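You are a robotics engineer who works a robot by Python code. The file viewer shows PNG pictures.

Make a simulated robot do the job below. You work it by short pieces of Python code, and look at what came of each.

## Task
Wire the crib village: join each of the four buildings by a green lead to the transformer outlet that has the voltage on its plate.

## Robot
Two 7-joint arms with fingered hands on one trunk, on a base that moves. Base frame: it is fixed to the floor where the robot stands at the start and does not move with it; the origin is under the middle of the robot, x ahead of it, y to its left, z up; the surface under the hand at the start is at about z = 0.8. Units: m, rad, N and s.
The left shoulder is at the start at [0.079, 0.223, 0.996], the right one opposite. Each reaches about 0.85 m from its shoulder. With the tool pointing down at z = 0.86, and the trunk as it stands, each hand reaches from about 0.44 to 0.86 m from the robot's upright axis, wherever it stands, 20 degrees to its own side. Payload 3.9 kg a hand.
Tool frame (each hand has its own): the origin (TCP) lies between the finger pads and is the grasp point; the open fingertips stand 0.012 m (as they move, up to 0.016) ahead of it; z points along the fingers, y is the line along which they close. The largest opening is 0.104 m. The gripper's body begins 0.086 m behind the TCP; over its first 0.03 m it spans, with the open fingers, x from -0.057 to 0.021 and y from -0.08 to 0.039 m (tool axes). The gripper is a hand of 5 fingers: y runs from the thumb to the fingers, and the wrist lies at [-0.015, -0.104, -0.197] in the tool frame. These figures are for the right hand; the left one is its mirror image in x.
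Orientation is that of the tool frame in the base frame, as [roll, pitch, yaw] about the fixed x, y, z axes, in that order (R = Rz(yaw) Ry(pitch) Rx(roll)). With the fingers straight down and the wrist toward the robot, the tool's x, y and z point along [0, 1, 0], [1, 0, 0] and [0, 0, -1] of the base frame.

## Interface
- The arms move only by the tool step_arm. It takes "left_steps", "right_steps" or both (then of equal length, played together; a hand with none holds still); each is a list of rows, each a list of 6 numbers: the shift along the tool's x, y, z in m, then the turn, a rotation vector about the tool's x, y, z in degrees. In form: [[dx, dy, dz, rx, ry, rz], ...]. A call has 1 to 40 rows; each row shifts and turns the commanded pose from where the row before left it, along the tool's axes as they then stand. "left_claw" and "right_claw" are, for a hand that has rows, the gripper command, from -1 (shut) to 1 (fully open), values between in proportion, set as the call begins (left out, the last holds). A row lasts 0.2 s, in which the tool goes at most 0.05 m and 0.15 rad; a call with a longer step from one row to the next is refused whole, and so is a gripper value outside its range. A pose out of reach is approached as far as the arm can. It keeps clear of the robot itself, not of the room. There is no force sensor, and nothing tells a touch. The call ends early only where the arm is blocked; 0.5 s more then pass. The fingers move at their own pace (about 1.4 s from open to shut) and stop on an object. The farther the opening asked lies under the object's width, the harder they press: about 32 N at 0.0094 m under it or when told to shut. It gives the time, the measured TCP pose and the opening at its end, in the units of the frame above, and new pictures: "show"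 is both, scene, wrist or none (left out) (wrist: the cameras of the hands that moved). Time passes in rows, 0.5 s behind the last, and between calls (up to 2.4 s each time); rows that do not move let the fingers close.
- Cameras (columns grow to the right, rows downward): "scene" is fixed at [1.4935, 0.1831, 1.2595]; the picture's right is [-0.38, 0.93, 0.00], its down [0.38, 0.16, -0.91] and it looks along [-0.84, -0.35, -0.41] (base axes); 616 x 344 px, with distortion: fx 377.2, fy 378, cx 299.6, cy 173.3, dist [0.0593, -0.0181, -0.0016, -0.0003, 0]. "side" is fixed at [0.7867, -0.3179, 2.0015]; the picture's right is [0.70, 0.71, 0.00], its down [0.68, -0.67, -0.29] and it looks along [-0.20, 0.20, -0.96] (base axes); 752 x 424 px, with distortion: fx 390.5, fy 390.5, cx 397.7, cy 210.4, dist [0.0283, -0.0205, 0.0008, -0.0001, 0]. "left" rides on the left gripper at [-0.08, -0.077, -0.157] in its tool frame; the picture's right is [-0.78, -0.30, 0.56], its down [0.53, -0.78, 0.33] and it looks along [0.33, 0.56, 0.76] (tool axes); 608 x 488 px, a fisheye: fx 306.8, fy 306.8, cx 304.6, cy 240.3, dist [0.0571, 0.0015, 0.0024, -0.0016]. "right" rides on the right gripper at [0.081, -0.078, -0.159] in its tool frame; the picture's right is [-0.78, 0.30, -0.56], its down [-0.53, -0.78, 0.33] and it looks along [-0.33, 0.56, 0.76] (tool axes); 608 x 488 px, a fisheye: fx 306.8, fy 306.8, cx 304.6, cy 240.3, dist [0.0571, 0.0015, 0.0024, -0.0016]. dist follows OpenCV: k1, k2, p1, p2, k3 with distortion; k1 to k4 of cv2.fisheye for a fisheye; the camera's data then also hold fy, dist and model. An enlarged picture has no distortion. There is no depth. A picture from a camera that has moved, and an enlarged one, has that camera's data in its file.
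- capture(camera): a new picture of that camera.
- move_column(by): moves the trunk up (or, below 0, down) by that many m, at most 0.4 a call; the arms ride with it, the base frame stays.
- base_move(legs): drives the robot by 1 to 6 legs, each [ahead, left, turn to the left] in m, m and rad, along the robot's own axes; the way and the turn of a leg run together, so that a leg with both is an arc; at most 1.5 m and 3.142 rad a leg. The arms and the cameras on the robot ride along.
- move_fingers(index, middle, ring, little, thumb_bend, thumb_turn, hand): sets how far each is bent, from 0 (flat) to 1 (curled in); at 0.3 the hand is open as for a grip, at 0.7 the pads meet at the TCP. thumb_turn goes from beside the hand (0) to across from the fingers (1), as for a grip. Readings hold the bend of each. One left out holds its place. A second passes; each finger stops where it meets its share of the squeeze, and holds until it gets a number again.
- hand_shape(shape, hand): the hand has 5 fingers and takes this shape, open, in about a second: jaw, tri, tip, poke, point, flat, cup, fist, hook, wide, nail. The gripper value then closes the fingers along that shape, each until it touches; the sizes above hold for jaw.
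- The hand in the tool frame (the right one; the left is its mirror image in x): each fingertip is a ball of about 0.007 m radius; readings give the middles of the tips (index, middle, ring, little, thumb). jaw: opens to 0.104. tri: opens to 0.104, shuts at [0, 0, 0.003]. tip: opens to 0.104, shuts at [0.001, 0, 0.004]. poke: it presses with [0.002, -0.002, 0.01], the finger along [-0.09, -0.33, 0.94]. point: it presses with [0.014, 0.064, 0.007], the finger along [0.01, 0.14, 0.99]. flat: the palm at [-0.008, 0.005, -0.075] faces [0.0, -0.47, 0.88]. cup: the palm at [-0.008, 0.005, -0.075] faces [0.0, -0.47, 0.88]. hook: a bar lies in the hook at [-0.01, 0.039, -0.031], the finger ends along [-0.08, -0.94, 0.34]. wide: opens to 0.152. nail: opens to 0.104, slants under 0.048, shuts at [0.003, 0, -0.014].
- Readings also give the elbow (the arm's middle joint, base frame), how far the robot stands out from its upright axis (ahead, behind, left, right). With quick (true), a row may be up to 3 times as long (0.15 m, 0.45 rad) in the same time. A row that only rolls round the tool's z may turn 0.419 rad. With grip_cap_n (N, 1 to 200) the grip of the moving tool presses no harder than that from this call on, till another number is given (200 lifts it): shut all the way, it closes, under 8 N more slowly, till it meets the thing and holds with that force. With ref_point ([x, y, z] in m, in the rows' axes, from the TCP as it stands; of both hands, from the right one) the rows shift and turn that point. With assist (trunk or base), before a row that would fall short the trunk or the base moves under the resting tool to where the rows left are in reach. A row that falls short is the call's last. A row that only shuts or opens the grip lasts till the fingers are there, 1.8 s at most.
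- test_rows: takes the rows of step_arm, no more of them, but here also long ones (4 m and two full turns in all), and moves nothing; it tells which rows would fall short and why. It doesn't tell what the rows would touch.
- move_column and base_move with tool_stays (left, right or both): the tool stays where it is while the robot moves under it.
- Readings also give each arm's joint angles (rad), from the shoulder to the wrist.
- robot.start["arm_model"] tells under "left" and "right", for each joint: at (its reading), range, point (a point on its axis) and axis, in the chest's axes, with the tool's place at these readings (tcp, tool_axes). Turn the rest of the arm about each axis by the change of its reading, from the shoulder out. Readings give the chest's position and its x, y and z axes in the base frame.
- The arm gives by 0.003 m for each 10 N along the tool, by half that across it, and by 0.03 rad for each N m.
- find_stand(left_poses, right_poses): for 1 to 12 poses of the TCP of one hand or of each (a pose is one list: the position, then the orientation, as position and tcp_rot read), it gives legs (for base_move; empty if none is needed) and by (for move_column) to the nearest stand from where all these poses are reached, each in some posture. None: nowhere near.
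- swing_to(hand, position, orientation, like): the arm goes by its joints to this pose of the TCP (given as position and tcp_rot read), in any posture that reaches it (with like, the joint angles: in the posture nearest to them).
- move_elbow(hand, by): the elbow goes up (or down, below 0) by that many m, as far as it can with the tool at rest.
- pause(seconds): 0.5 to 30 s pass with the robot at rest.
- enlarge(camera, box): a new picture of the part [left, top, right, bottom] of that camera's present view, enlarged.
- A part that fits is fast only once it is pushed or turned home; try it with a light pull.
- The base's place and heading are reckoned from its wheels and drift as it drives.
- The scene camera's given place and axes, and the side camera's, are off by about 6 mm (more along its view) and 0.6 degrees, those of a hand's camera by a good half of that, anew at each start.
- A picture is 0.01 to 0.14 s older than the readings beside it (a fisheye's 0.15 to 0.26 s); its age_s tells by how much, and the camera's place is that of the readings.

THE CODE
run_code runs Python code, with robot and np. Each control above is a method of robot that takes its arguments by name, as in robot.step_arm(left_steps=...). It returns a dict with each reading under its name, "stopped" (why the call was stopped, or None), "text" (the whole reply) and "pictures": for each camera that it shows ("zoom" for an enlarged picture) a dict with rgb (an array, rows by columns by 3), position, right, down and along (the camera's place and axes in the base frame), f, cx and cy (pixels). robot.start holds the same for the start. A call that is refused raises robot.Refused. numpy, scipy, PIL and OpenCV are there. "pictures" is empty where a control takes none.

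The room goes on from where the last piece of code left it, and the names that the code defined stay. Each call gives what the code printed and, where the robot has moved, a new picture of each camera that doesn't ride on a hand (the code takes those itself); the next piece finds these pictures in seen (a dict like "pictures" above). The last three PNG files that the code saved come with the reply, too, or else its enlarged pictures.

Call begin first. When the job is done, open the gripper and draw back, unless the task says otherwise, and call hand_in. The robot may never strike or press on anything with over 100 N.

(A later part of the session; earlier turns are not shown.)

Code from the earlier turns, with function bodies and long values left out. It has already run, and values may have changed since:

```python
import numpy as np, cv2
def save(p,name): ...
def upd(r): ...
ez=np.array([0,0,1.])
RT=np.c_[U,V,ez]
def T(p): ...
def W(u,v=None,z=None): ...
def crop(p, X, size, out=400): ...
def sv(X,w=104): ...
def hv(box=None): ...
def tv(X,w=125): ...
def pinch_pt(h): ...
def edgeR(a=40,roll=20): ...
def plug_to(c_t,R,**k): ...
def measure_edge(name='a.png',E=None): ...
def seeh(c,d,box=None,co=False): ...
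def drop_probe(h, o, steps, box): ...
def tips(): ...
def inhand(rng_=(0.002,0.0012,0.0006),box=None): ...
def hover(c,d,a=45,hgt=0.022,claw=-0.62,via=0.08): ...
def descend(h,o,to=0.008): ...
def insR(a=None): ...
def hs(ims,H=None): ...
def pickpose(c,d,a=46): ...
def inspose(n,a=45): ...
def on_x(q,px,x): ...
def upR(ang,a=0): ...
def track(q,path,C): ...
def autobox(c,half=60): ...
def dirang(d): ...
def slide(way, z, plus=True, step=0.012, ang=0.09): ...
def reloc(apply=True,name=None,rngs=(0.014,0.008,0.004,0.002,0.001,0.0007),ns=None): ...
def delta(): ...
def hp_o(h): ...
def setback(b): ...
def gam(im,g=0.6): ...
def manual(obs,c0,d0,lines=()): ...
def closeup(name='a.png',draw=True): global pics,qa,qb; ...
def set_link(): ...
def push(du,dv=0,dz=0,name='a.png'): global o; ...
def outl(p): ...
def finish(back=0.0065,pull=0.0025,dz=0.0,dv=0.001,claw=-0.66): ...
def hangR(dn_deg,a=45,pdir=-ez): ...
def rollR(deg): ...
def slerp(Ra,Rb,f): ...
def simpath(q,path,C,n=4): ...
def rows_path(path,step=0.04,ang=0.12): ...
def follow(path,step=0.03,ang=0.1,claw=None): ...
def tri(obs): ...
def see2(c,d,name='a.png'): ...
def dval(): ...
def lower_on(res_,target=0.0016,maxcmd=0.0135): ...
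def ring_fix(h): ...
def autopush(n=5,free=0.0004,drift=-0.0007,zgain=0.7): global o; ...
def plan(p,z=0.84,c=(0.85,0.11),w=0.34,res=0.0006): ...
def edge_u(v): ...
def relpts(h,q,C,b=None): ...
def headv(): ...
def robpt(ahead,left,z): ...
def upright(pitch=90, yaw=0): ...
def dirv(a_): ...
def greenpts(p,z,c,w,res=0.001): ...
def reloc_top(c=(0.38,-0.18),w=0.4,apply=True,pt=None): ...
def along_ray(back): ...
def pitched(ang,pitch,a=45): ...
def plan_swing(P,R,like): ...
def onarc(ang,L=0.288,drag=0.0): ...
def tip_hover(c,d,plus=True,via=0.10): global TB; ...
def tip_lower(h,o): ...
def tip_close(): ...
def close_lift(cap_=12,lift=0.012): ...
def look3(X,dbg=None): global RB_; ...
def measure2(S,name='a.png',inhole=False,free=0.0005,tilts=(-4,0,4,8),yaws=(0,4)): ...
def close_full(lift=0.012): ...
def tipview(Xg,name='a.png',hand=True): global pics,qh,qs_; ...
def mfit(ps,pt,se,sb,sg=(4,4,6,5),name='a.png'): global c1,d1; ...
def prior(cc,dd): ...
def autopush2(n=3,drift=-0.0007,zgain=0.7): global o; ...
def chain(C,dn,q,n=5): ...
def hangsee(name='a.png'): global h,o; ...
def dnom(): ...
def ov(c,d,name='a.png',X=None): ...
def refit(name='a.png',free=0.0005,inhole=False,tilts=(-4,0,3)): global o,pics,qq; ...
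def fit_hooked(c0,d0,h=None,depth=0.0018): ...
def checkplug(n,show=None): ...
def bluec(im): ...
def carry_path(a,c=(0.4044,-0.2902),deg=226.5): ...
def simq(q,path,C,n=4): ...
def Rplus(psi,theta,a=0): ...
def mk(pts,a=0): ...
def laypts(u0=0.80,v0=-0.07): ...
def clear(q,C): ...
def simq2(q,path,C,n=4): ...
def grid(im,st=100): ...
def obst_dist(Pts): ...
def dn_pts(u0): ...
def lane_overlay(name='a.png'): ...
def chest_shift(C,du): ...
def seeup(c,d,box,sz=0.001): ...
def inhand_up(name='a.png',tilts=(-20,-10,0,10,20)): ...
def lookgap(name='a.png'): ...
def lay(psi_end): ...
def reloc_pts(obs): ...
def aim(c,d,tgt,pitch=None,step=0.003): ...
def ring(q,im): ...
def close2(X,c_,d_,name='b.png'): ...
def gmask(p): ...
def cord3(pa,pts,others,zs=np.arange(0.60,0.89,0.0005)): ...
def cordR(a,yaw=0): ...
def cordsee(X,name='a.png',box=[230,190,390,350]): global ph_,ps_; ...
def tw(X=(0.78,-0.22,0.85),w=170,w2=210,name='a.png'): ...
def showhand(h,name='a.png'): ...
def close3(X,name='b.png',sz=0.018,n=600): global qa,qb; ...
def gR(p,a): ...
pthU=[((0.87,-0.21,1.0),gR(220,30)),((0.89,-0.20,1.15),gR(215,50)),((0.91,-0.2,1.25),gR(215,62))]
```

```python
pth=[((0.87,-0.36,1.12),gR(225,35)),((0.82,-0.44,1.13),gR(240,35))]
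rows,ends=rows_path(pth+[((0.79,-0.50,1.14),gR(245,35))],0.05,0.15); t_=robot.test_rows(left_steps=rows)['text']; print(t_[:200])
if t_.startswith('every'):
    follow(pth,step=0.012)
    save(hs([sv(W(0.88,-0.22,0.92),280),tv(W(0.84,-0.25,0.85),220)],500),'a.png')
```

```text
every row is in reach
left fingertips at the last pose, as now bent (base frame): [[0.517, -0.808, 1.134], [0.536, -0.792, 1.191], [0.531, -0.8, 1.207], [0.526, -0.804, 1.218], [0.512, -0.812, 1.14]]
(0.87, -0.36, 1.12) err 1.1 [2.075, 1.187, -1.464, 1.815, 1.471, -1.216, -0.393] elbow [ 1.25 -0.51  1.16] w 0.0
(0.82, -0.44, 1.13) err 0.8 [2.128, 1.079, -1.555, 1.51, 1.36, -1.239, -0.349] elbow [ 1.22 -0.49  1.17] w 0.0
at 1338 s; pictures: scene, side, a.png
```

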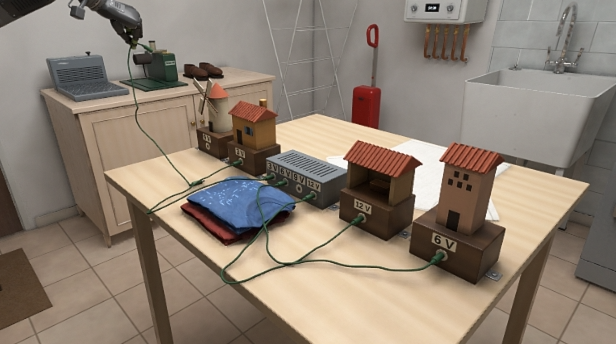

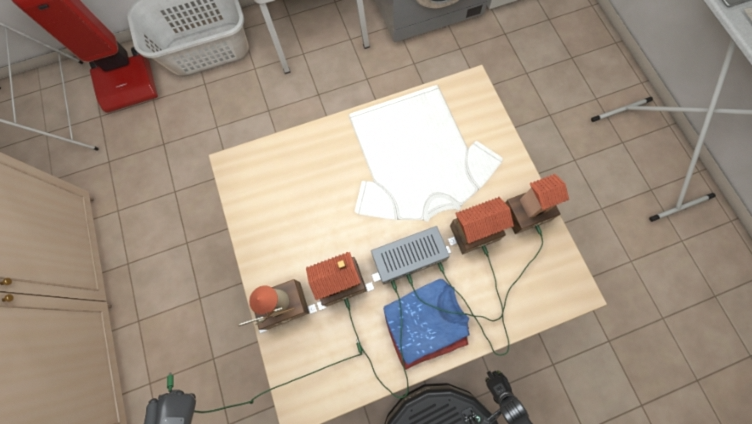

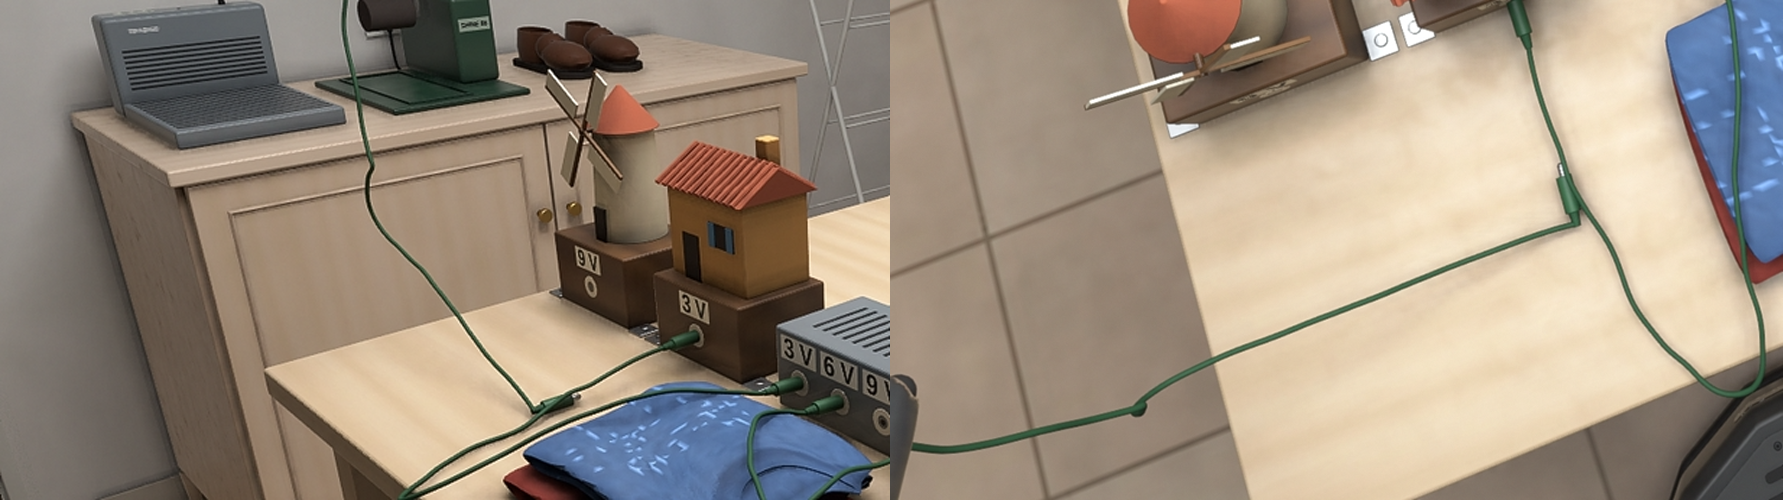

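```python
follow([((0.79,-0.50,1.13),gR(245,35))],step=0.008)
save(hs([sv(W(0.86,-0.18,0.86),180),tv(W(0.84,-0.20,0.85),200)],500),'a.png')
```

```text
(0.79, -0.5, 1.13) err 1.8 [2.07, 1.019, -1.557, 1.262, 1.34, -1.176, -0.464] elbow [ 1.2  -0.48  1.18] w 0.0
at 1341 s; pictures: scene, side, a.png
```

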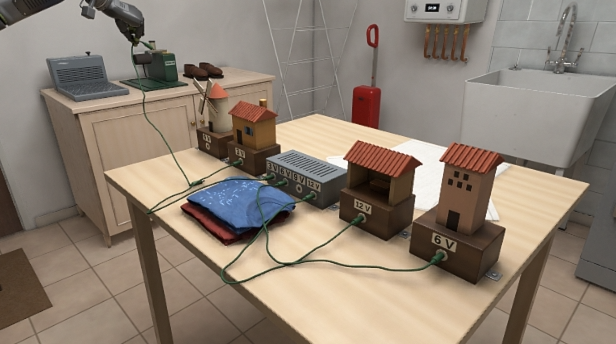

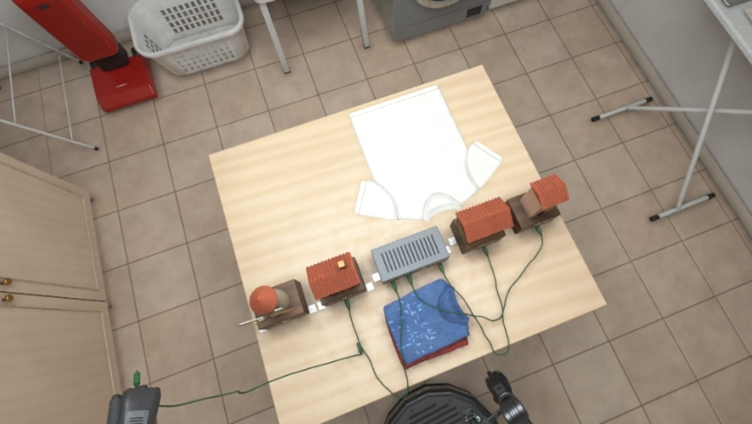

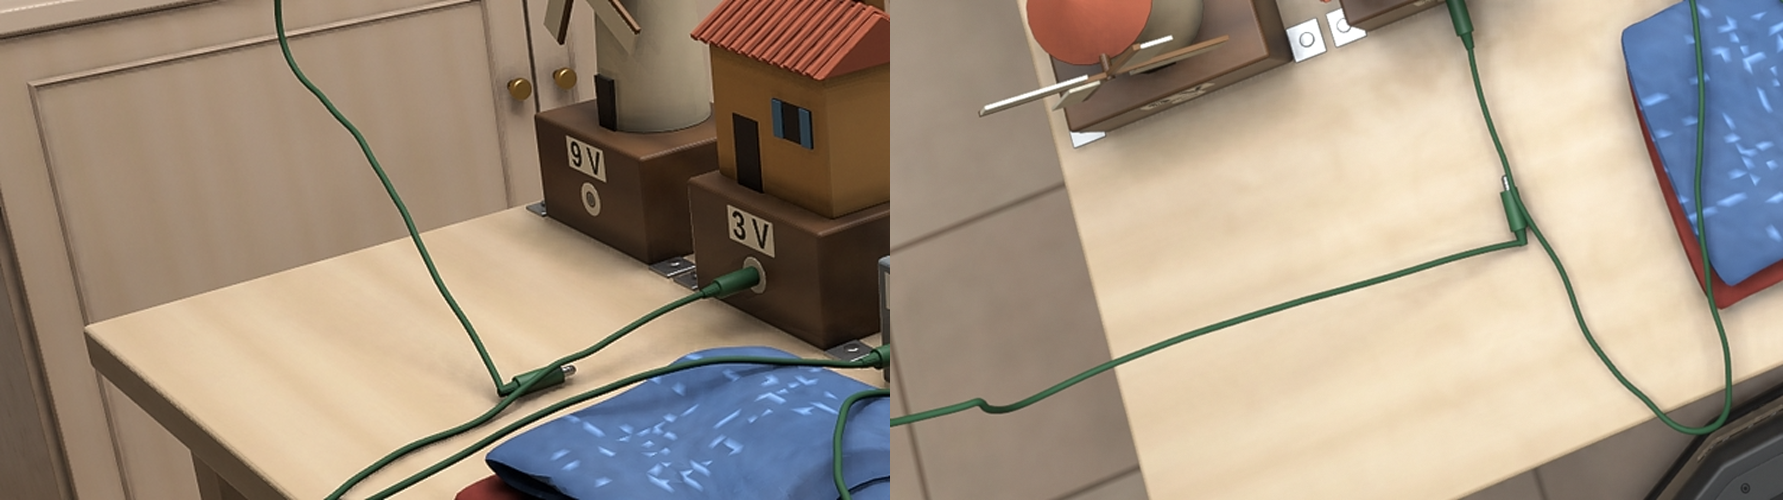

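```python
follow([((0.78,-0.53,1.12),gR(245,35))],step=0.005)
save(hs([sv(W(0.86,-0.18,0.86),180),tv(W(0.84,-0.20,0.85),200)],500),'a.png')
```

```text
(0.78, -0.53, 1.12) err 1.3 [2.037, 1.004, -1.539, 1.14, 1.367, -1.138, -0.565] elbow [ 1.2  -0.48  1.18] w 0.0
at 1344 s; pictures: scene, side, a.png
```

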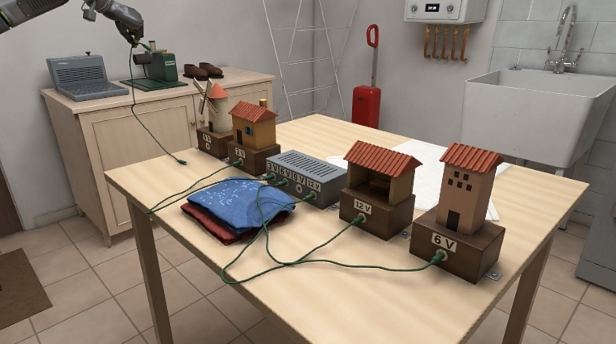

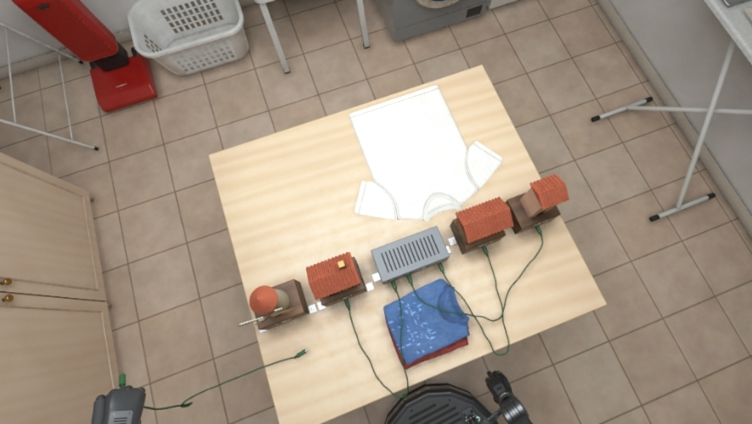

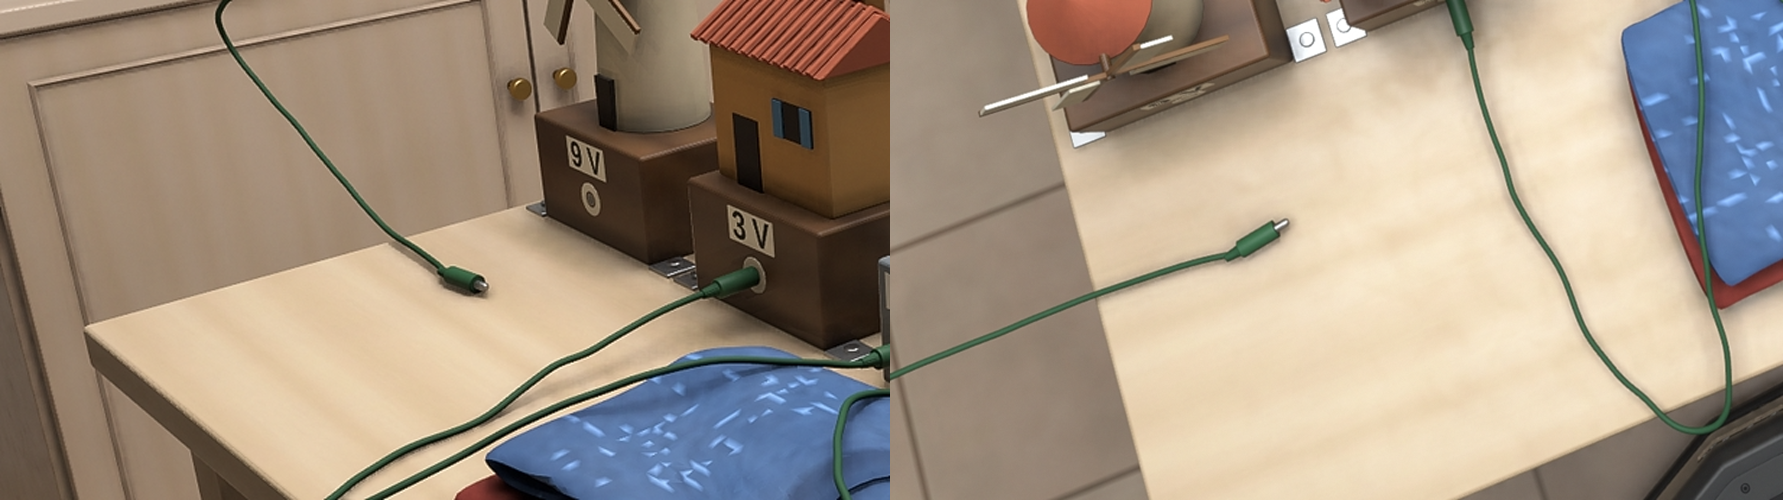

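```python
pth=[((0.80,-0.50,1.20),gR(240,45)),((0.84,-0.45,1.265),gR(235,55)),((0.90,-0.38,1.295),gR(225,62)),((0.945,-0.29,1.31),gR(215,66)),((0.955,-0.25,1.315),gR(215,66))]
rows,ends=rows_path(pth,0.05,0.15); t_=robot.test_rows(left_steps=rows)['text']; print(t_[:200])
if t_.startswith('every'):
    follow(pth,step=0.012)
    save(hs([sv(W(0.86,-0.2,0.9),220),tv(W(0.84,-0.20,0.85),200)],500),'a.png')
```

```text
every row is in reach
left fingertips at the last pose, as now bent (base frame): [[0.762, -0.638, 1.311], [0.811, -0.627, 1.347], [0.813, -0.63, 1.365], [0.812, -0.63, 1.378], [0.759, -0.638, 1.319]]
(0.8, -0.5, 1.2) err 2.9 [2.196, 1.025, -1.546, 1.3, 1.309, -1.21, -0.599] elbow [ 1.21 -0.48  1.2 ] w 0.0
(0.84, -0.45, 1.265) err 3.5 [2.295, 1.052, -1.508, 1.531, 1.237, -1.285, -0.562] elbow [ 1.23 -0.48  1.21] w 0.0
(0.9, -0.38, 1.295) err 1.9 [2.361, 1.14, -1.412, 1.834, 1.288, -1.346, -0.552] elbow [ 1.26 -0.5   1.21] w 0.0
(0.945, -0.29, 1.31) err 0.6 [2.419, 1.094, -1.344, 2.014, 1.384, -1.363, -0.468] elbow [ 1.26 -0.49  1.23] w 0.0
(0.955, -0.25, 1.315) err 1.5 [2.471, 1.002, -1.358, 2.04, 1.379, -1.412, -0.349] elbow [ 1.25 -0.48  1.25] w 0.0
at 1357 s; pictures: scene, side, a.png
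```

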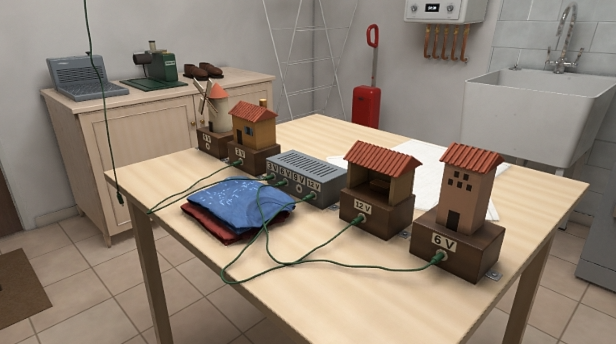

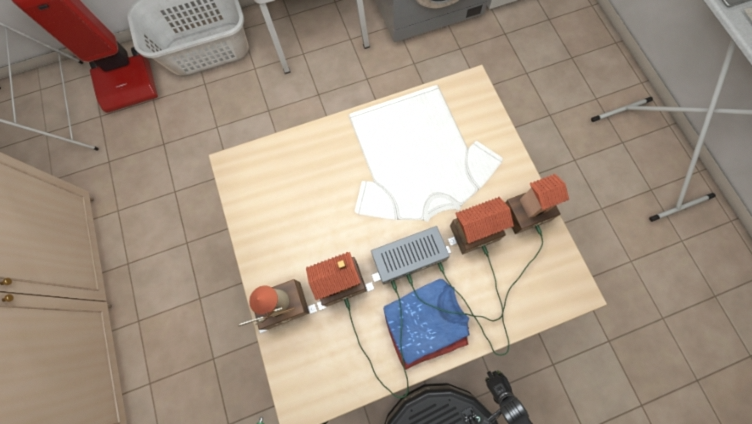

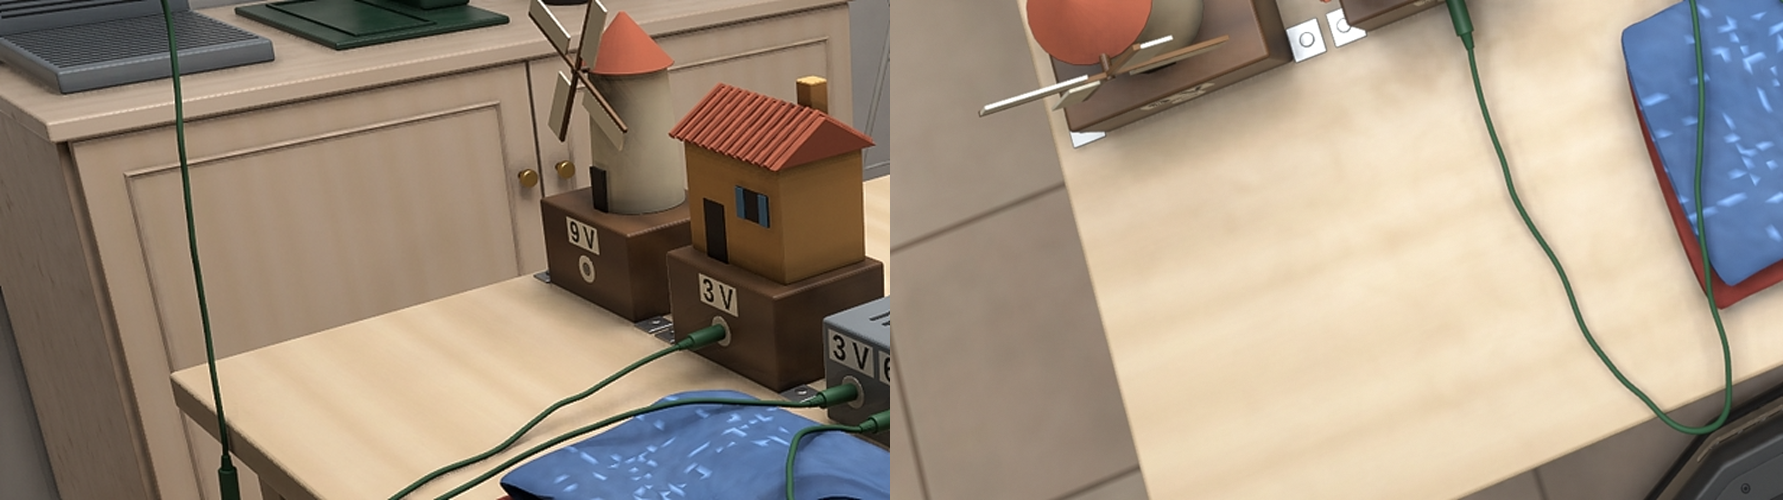

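```python
save(hs([sv(W(1.0,-0.26,0.79),104),hv([250,0,608,400])],500),'b.png')
pth=[((0.975,-0.26,1.33),gR(215,68)),((0.975,-0.26,1.42),gR(215,78)),((0.88,-0.20,1.42),gR(210,80)),((0.80,-0.17,1.42),gR(205,80))]
rows,ends=rows_path(pth,0.05,0.15); t_=robot.test_rows(left_steps=rows)['text']; print(t_[:300])
if t_.startswith('every'):
    follow(pth[:2],step=0.008)
    save(hs([sv(W(0.95,-0.25,0.9),220)],500),'a.png')
```

```text
every row is in reach
left fingertips at the last pose, as now bent (base frame): [[0.644, -0.505, 1.416], [0.702, -0.502, 1.439], [0.708, -0.505, 1.456], [0.71, -0.505, 1.468], [0.644, -0.504, 1.424]]
(0.975, -0.26, 1.33) err 2.1 [2.508, 1.033, -1.325, 2.066, 1.4, -1.445, -0.377] elbow [ 1.26 -0.48  1.25] w 0.0
(0.975, -0.26, 1.42) err 1.7 [2.604, 0.923, -1.309, 1.871, 1.351, -1.449, -0.555] elbow [ 1.25 -0.46  1.28] w 0.0
at 1364 s; pictures: scene, side, b.png, a.png
```

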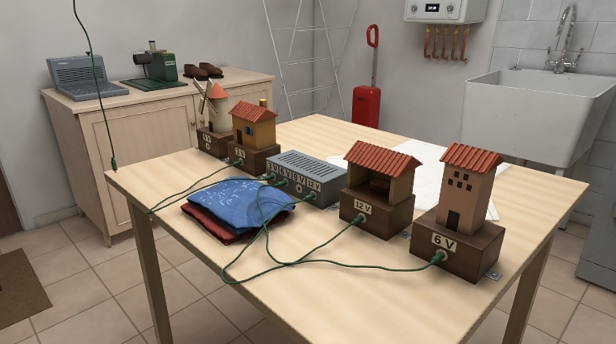

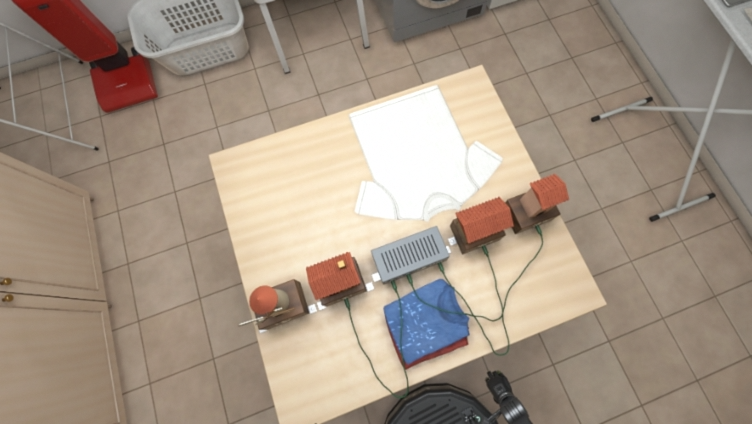

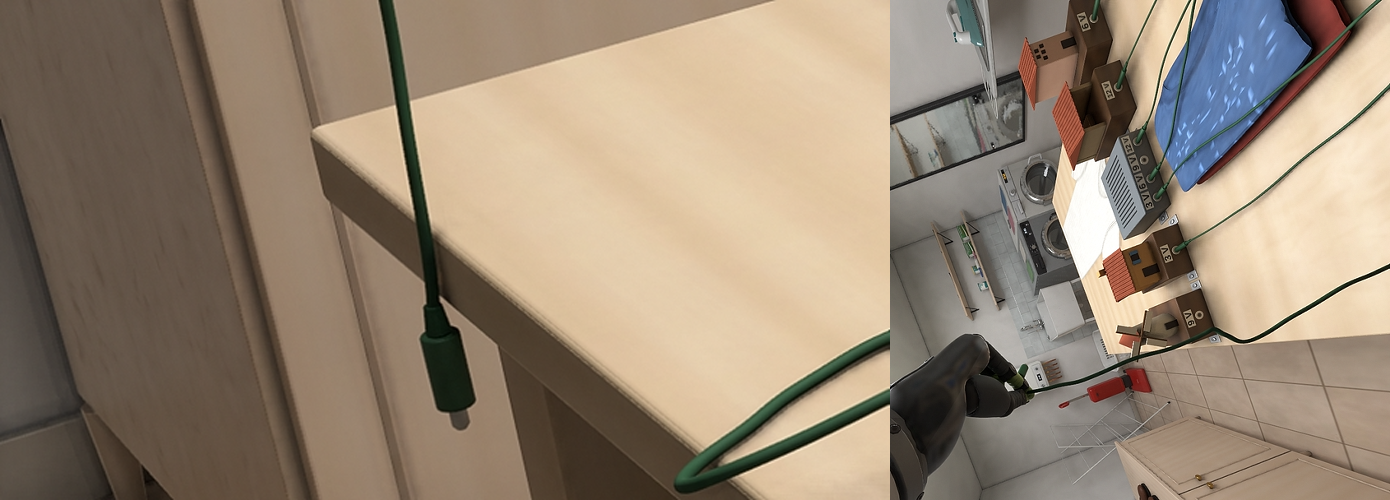

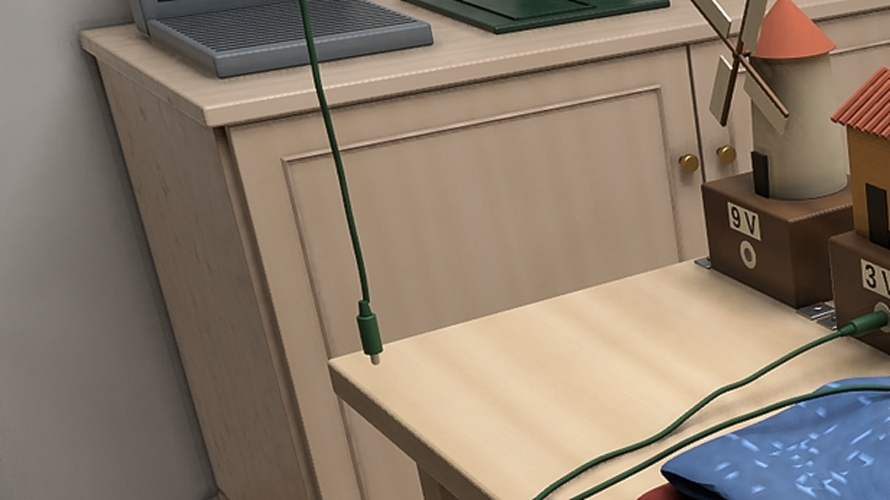

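```python
pth=[((0.88,-0.22,1.42),gR(230,78)),((0.79,-0.19,1.41),gR(240,76))]
nxt=[((0.80,-0.19,1.365),gR(240,72)),((0.86,-0.19,1.31),gR(240,66)),((0.93,-0.19,1.22),gR(240,55)),((0.93,-0.21,1.10),gR(240,40)),((0.90,-0.26,0.97),gR(235,25)),((0.84,-0.29,0.86),gR(230,12))]
rows,ends=rows_path(pth+nxt,0.05,0.15); t_=robot.test_rows(left_steps=rows)['text']; print(ends,t_[:300])
if t_.startswith('every'):
    follow(pth,step=0.01); upd(robot.pause(seconds=2))
    ps_=sv(W(0.82,-0.17,0.87),150); pt_=tv(W(0.82,-0.17,0.85),150)
    save(hs([ps_,pt_],500),'a.png')
```

```text
[3, 5, 6, 8, 11, 14, 17, 20] every row is in reach
left fingertips at the last pose, as now bent (base frame): [[0.641, -0.629, 0.857], [0.642, -0.629, 0.919], [0.632, -0.639, 0.93], [0.622, -0.644, 0.937], [0.634, -0.631, 0.859]]
(0.88, -0.22, 1.42) err 0.7 [2.548, 0.593, -1.485, 1.623, 1.051, -1.504, -0.358] elbow [ 1.19 -0.38  1.33] w 0.0
(0.79, -0.19, 1.41) err 1.6 [2.464, 0.295, -1.609, 1.21, 0.946, -1.466, -0.312] elbow [ 1.14 -0.29  1.34] w 0.0
at 1375 s; pictures: scene, side, a.png
```

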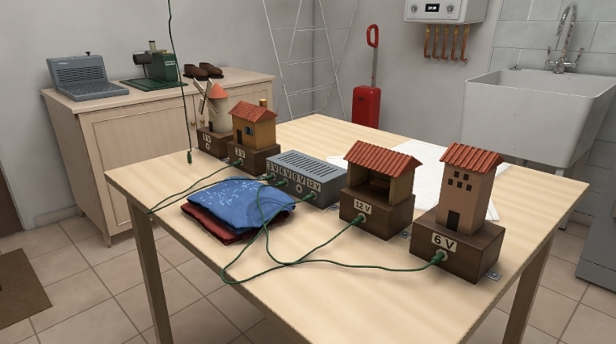

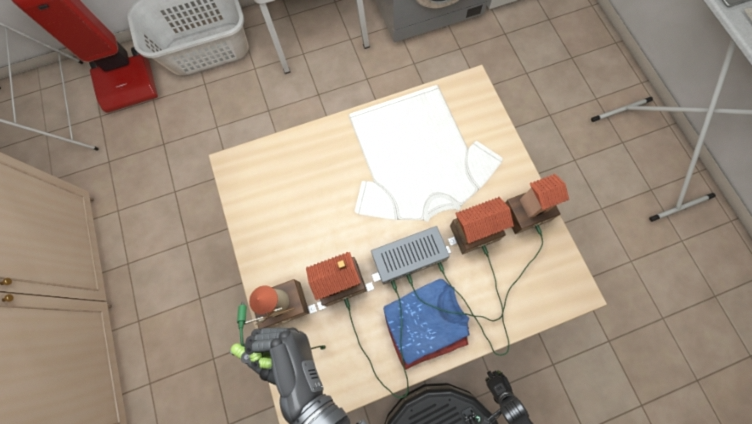

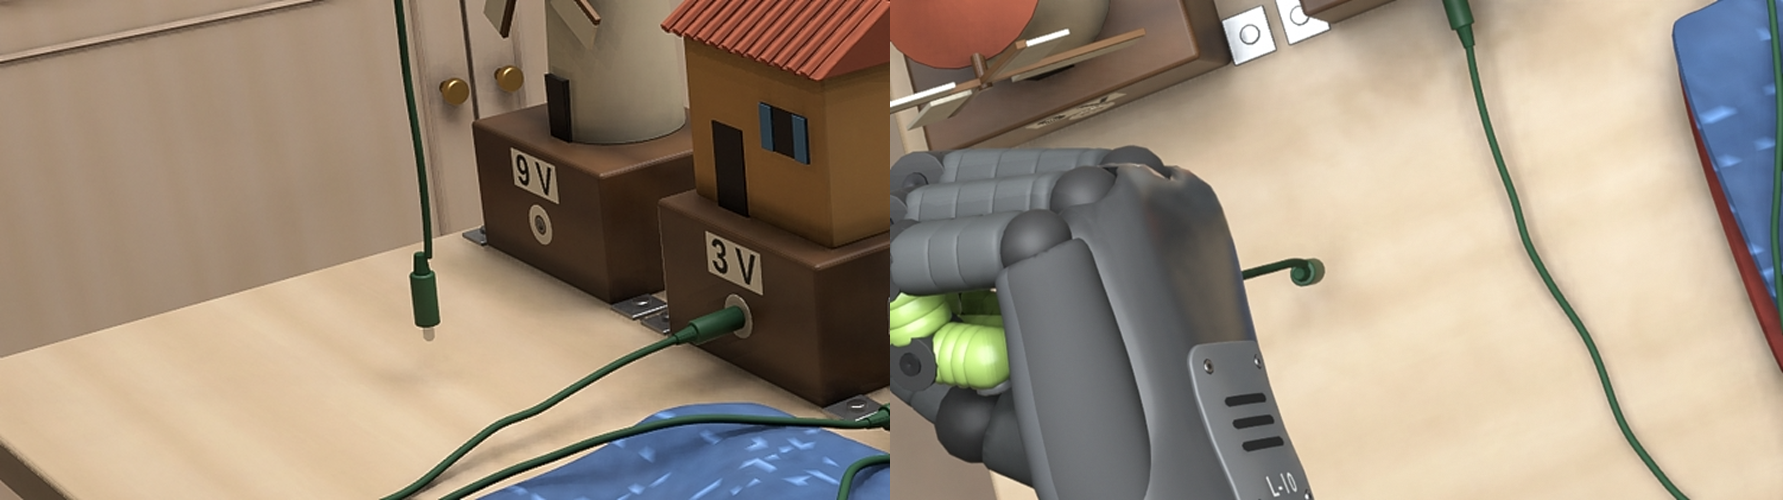

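```python
k=ps_['rgb'].shape[0]/500; k2=pt_['rgb'].shape[0]/500
Xs=tri([(ps_,(424*k,295*k)),(pt_,((1309-891)*k2,270*k2))]); print(Xs if not isinstance(Xs,np.ndarray) else T(Xs))
Xs=Xs if isinstance(Xs,np.ndarray) else Xs[0]
q=crop(sv(Xs),Xs+ez*0.015,0.07,600); q2=crop(tv(Xs),Xs+ez*0.015,0.07,600)
save(np.hstack([gam(q['rgb'],0.6),gam(q2['rgb'],0.8)]),'a.png')
```

```text
tri [ 0.8223 -0.1878  0.8442] [array([ 2.4, -0.1]), array([-0.5,  3.1])]
[ 0.8223 -0.1878  0.8442]
at 1378 s; pictures: a.png
```

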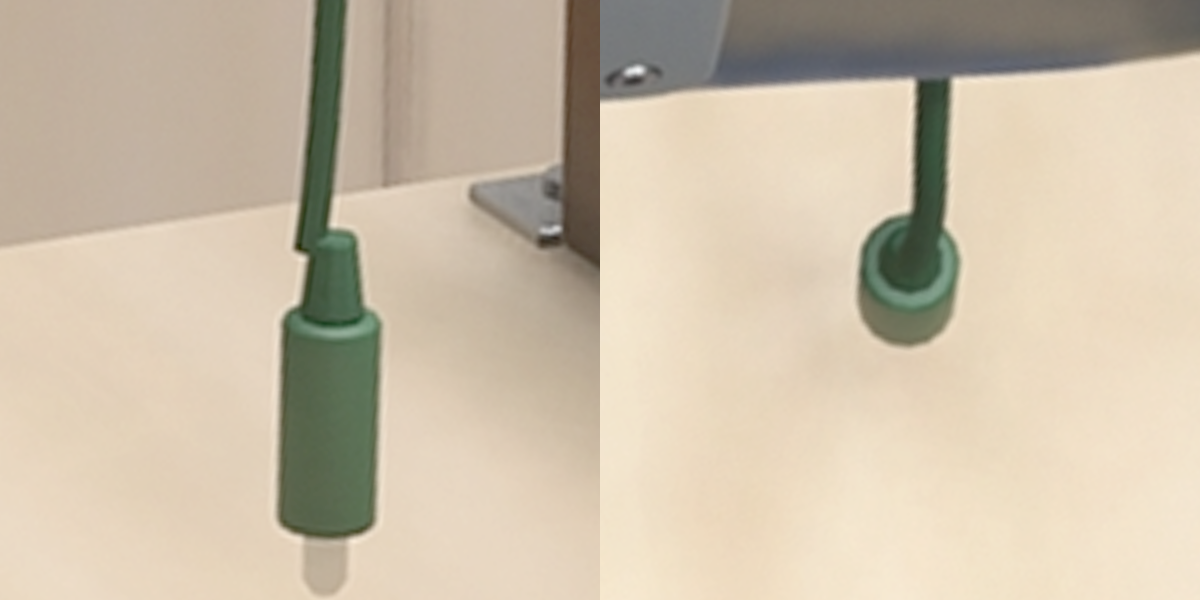

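```python
follow([((0.785,-0.175,1.391),gR(240,75)),((0.80,-0.175,1.384),gR(240,75))],step=0.005)
follow([((0.835,-0.175,1.365),gR(240,72)),((0.87,-0.175,1.335),gR(240,68)),((0.92,-0.18,1.28),gR(240,62))],step=0.01)
save(hs([sv(W(0.86,-0.2,0.9),220),tv(W(0.84,-0.20,0.85),200)],500),'a.png')
```

```text
(0.785, -0.175, 1.391) err 1.5 [2.438, 0.278, -1.604, 1.222, 0.942, -1.48, -0.265] elbow [ 1.13 -0.29  1.33] w 0.0
(0.8, -0.175, 1.384) err 2.6 [2.447, 0.311, -1.6, 1.314, 0.935, -1.518, -0.227] elbow [ 1.14 -0.3   1.33] w 0.0
(0.835, -0.175, 1.365) err 1.3 [2.466, 0.379, -1.583, 1.482, 0.991, -1.604, -0.134] elbow [ 1.14 -0.32  1.33] w 0.0
(0.87, -0.175, 1.335) err 0.8 [2.459, 0.449, -1.539, 1.649, 1.04, -1.693, -0.014] elbow [ 1.15 -0.34  1.33] w 0.0
(0.92, -0.18, 1.28) err 1.6 [2.447, 0.555, -1.499, 1.892, 1.154, -1.787, 0.166] elbow [ 1.16 -0.37  1.31] w 0.0
at 1389 s; pictures: scene, side, a.png
```

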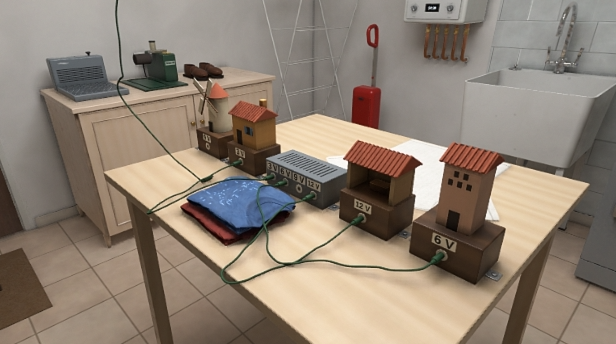

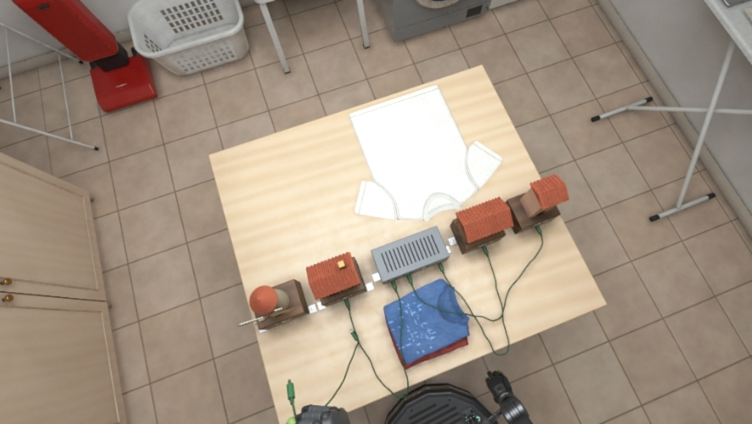

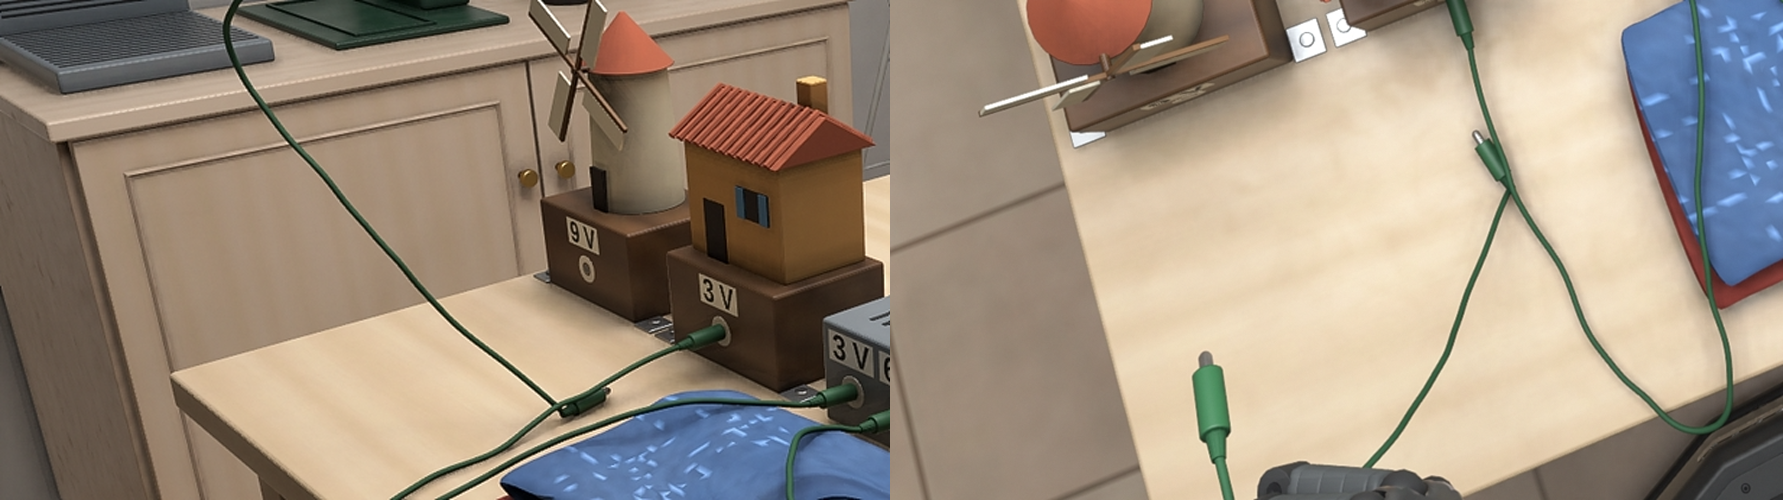

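```python
follow([((0.87,-0.17,1.33),gR(235,68)),((0.81,-0.16,1.37),gR(230,74)),((0.79,-0.17,1.387),gR(225,76))],step=0.01)
upd(robot.pause(seconds=1.5))
hd=dirv(315)@RT
lay=[((0.80+hd[0]*x,-0.17+hd[1]*x,z),gR(p,a)) for x,z,p,a in ((0.06,1.36,220,74),(0.13,1.31,215,70),(0.21,1.24,210,62),(0.29,1.14,205,50),(0.34,1.04,200,38),(0.34,0.96,200,25))]
rows,ends=rows_path(lay+[((0.92,-0.38,0.90),gR(205,15)),((0.84,-0.30,0.86),gR(215,10))],0.05,0.15); print(ends,robot.test_rows(left_steps=rows)['text'][:300])
save(hs([sv(W(0.86,-0.2,0.9),220),tv(W(0.84,-0.20,0.85),200)],500),'a.png')
```

```text
(0.87, -0.17, 1.33) err 2.0 [2.442, 0.485, -1.506, 1.691, 1.052, -1.639, -0.047] elbow [ 1.15 -0.35  1.32] w 0.0
(0.81, -0.16, 1.37) err 1.1 [2.414, 0.412, -1.527, 1.473, 0.979, -1.438, -0.251] elbow [ 1.14 -0.33  1.32] w 0.0
(0.79, -0.17, 1.387) err 1.6 [2.398, 0.436, -1.503, 1.415, 0.984, -1.328, -0.36] elbow [ 1.14 -0.34  1.31] w 0.0
[2, 4, 7, 10, 13, 15, 18, 21] every row is in reach
left fingertips at the last pose, as now bent (base frame): [[0.64, -0.642, 0.857], [0.639, -0.643, 0.919], [0.626, -0.649, 0.929], [0.615, -0.652, 0.936], [0.632, -0.643, 0.859]]
at 1396 s; pictures: scene, side, a.png
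```

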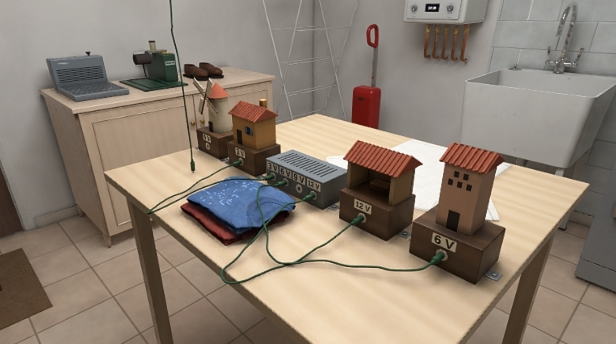

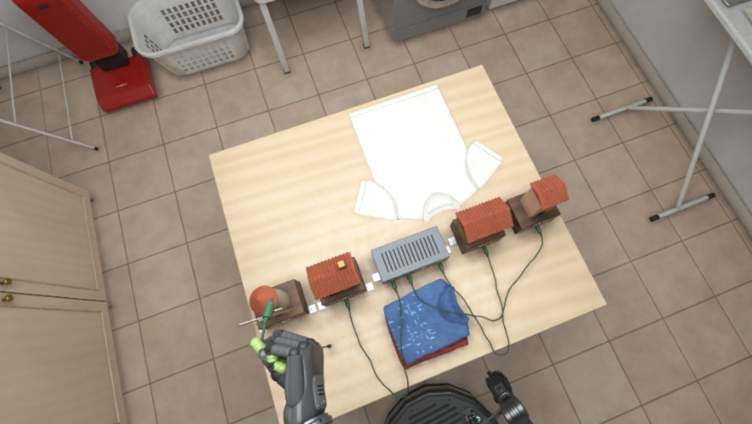

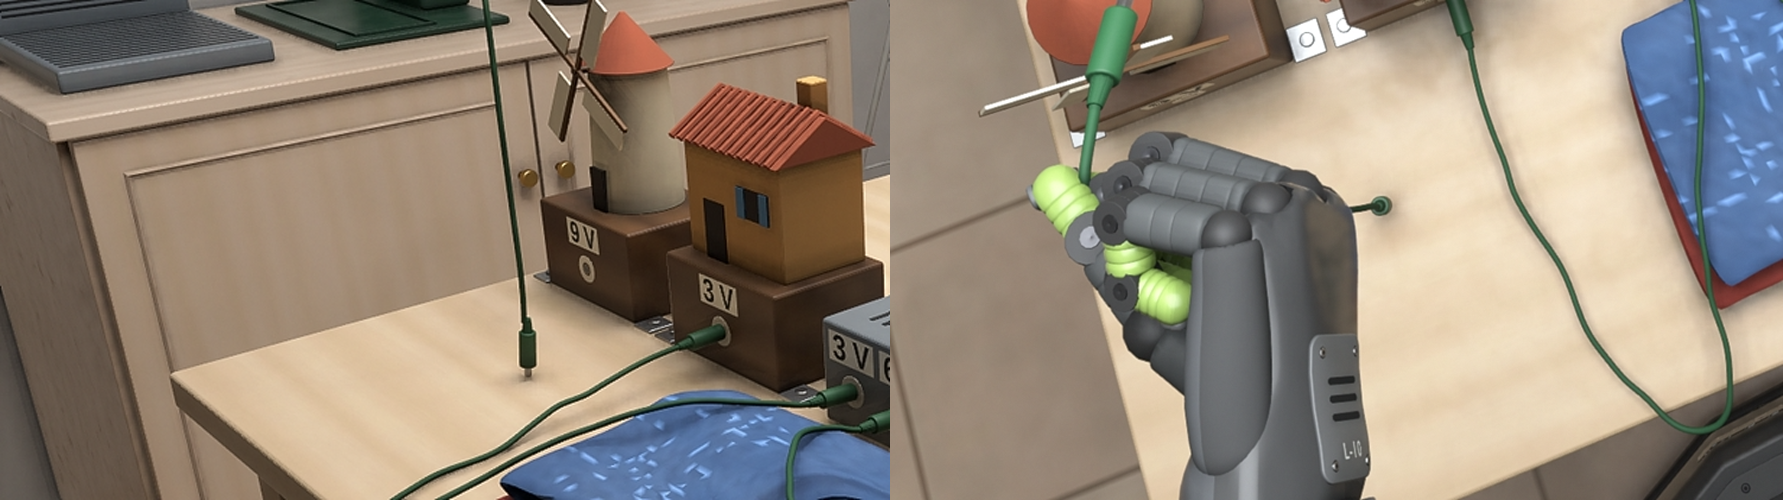

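```python
lay=[((0.785+hd[0]*x,-0.17+hd[1]*x,z),gR(p,a)) for x,z,p,a in ((0.04,1.368,222,74),(0.08,1.34,218,72),(0.14,1.30,215,70),(0.22,1.235,210,62),(0.30,1.14,205,50),(0.35,1.04,200,38),(0.35,0.96,200,25))]
follow(lay[:4],step=0.012)
save(hs([sv(W(0.88,-0.22,0.9),240),tv(W(0.86,-0.22,0.85),200)],500),'a.png')
```

```text
(np.float64(0.8132842712474619), np.float64(-0.19828427124746192), 1.368) err 1.8 [2.403, 0.59, -1.494, 1.583, 1.052, -1.309, -0.365] elbow [ 1.16 -0.38  1.3 ] w 0.0
(np.float64(0.8415685424949239), np.float64(-0.22656854249492384), 1.34) err 1.2 [2.374, 0.757, -1.449, 1.745, 1.122, -1.283, -0.387] elbow [ 1.18 -0.43  1.27] w 0.0
(np.float64(0.8839949493661167), np.float64(-0.26899494936611673), 1.3) err 1.1 [2.36, 0.993, -1.433, 1.955, 1.204, -1.241, -0.431] elbow [ 1.23 -0.48  1.23] w 0.0
(np.float64(0.9405634918610405), np.float64(-0.32556349186104055), 1.235) err 1.1 [2.293, 1.316, -1.374, 2.105, 1.459, -1.18, -0.606] elbow [ 1.3  -0.52  1.17] w 0.0
at 1405 s; pictures: scene, side, a.png
```

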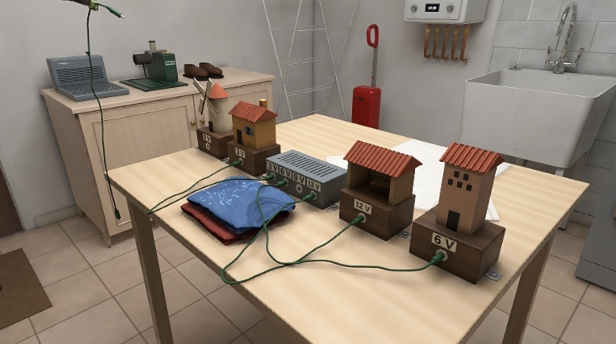

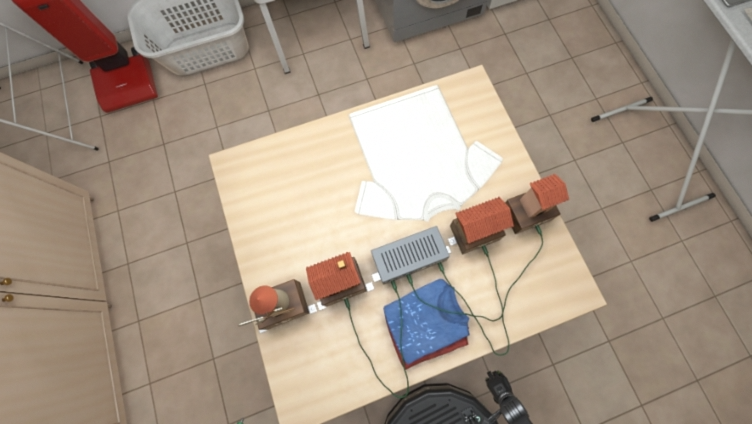

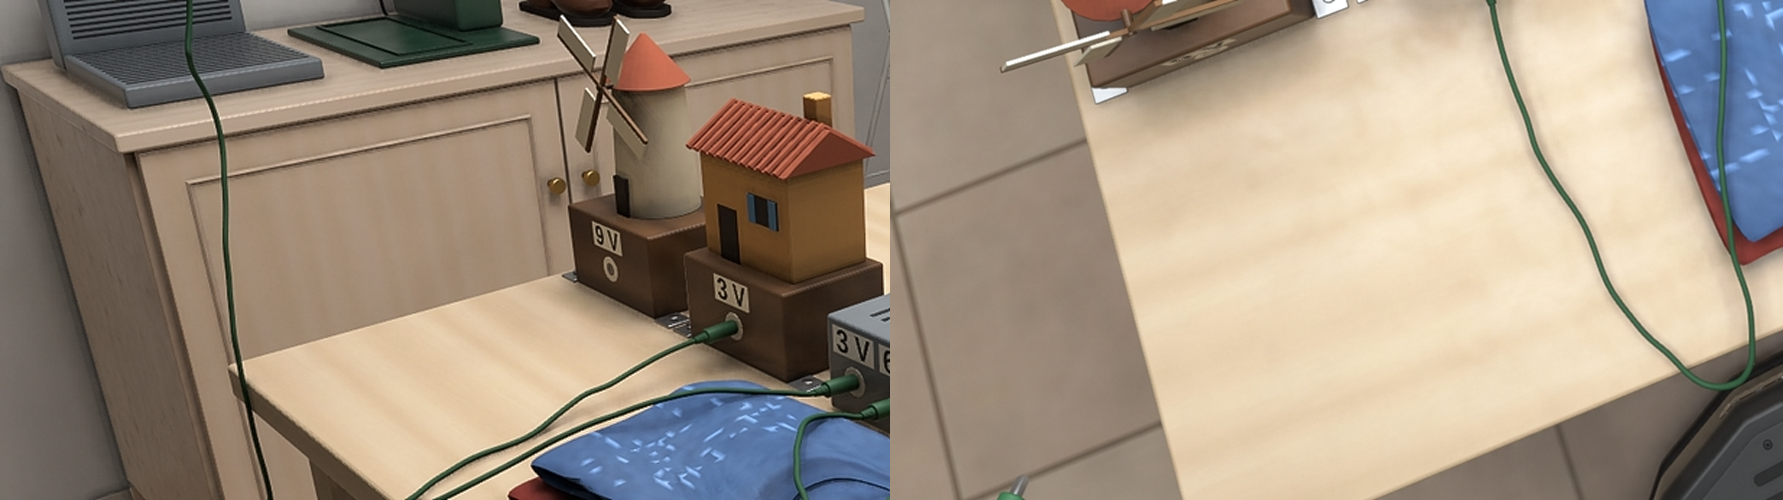

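```python
follow([((0.975,-0.33,1.28),gR(212,66)),((0.985,-0.32,1.42),gR(215,78))],step=0.01)
follow([((0.89,-0.22,1.42),gR(230,78)),((0.81,-0.17,1.41),gR(240,76))],step=0.008); upd(robot.pause(seconds=3))
save(hs([sv(W(0.88,-0.22,0.9),240),tv(W(0.86,-0.22,0.85),200)],500),'a.png')
```

```text
(0.975, -0.33, 1.28) err 2.4 [2.381, 1.302, -1.293, 2.107, 1.484, -1.309, -0.599] elbow [ 1.3  -0.52  1.18] w 0.0
(0.985, -0.32, 1.42) err 2.1 [2.597, 1.058, -1.274, 1.852, 1.401, -1.431, -0.709] elbow [ 1.28 -0.49  1.25] w 0.0
(0.89, -0.22, 1.42) err 1.2 [2.539, 0.604, -1.452, 1.646, 1.052, -1.536, -0.363] elbow [ 1.19 -0.39  1.32] w 0.0
(0.81, -0.17, 1.41) err 1.6 [2.471, 0.279, -1.562, 1.255, 0.934, -1.541, -0.293] elbow [ 1.14 -0.29  1.34] w 0.0
at 1424 s; pictures: scene, side, a.png
```

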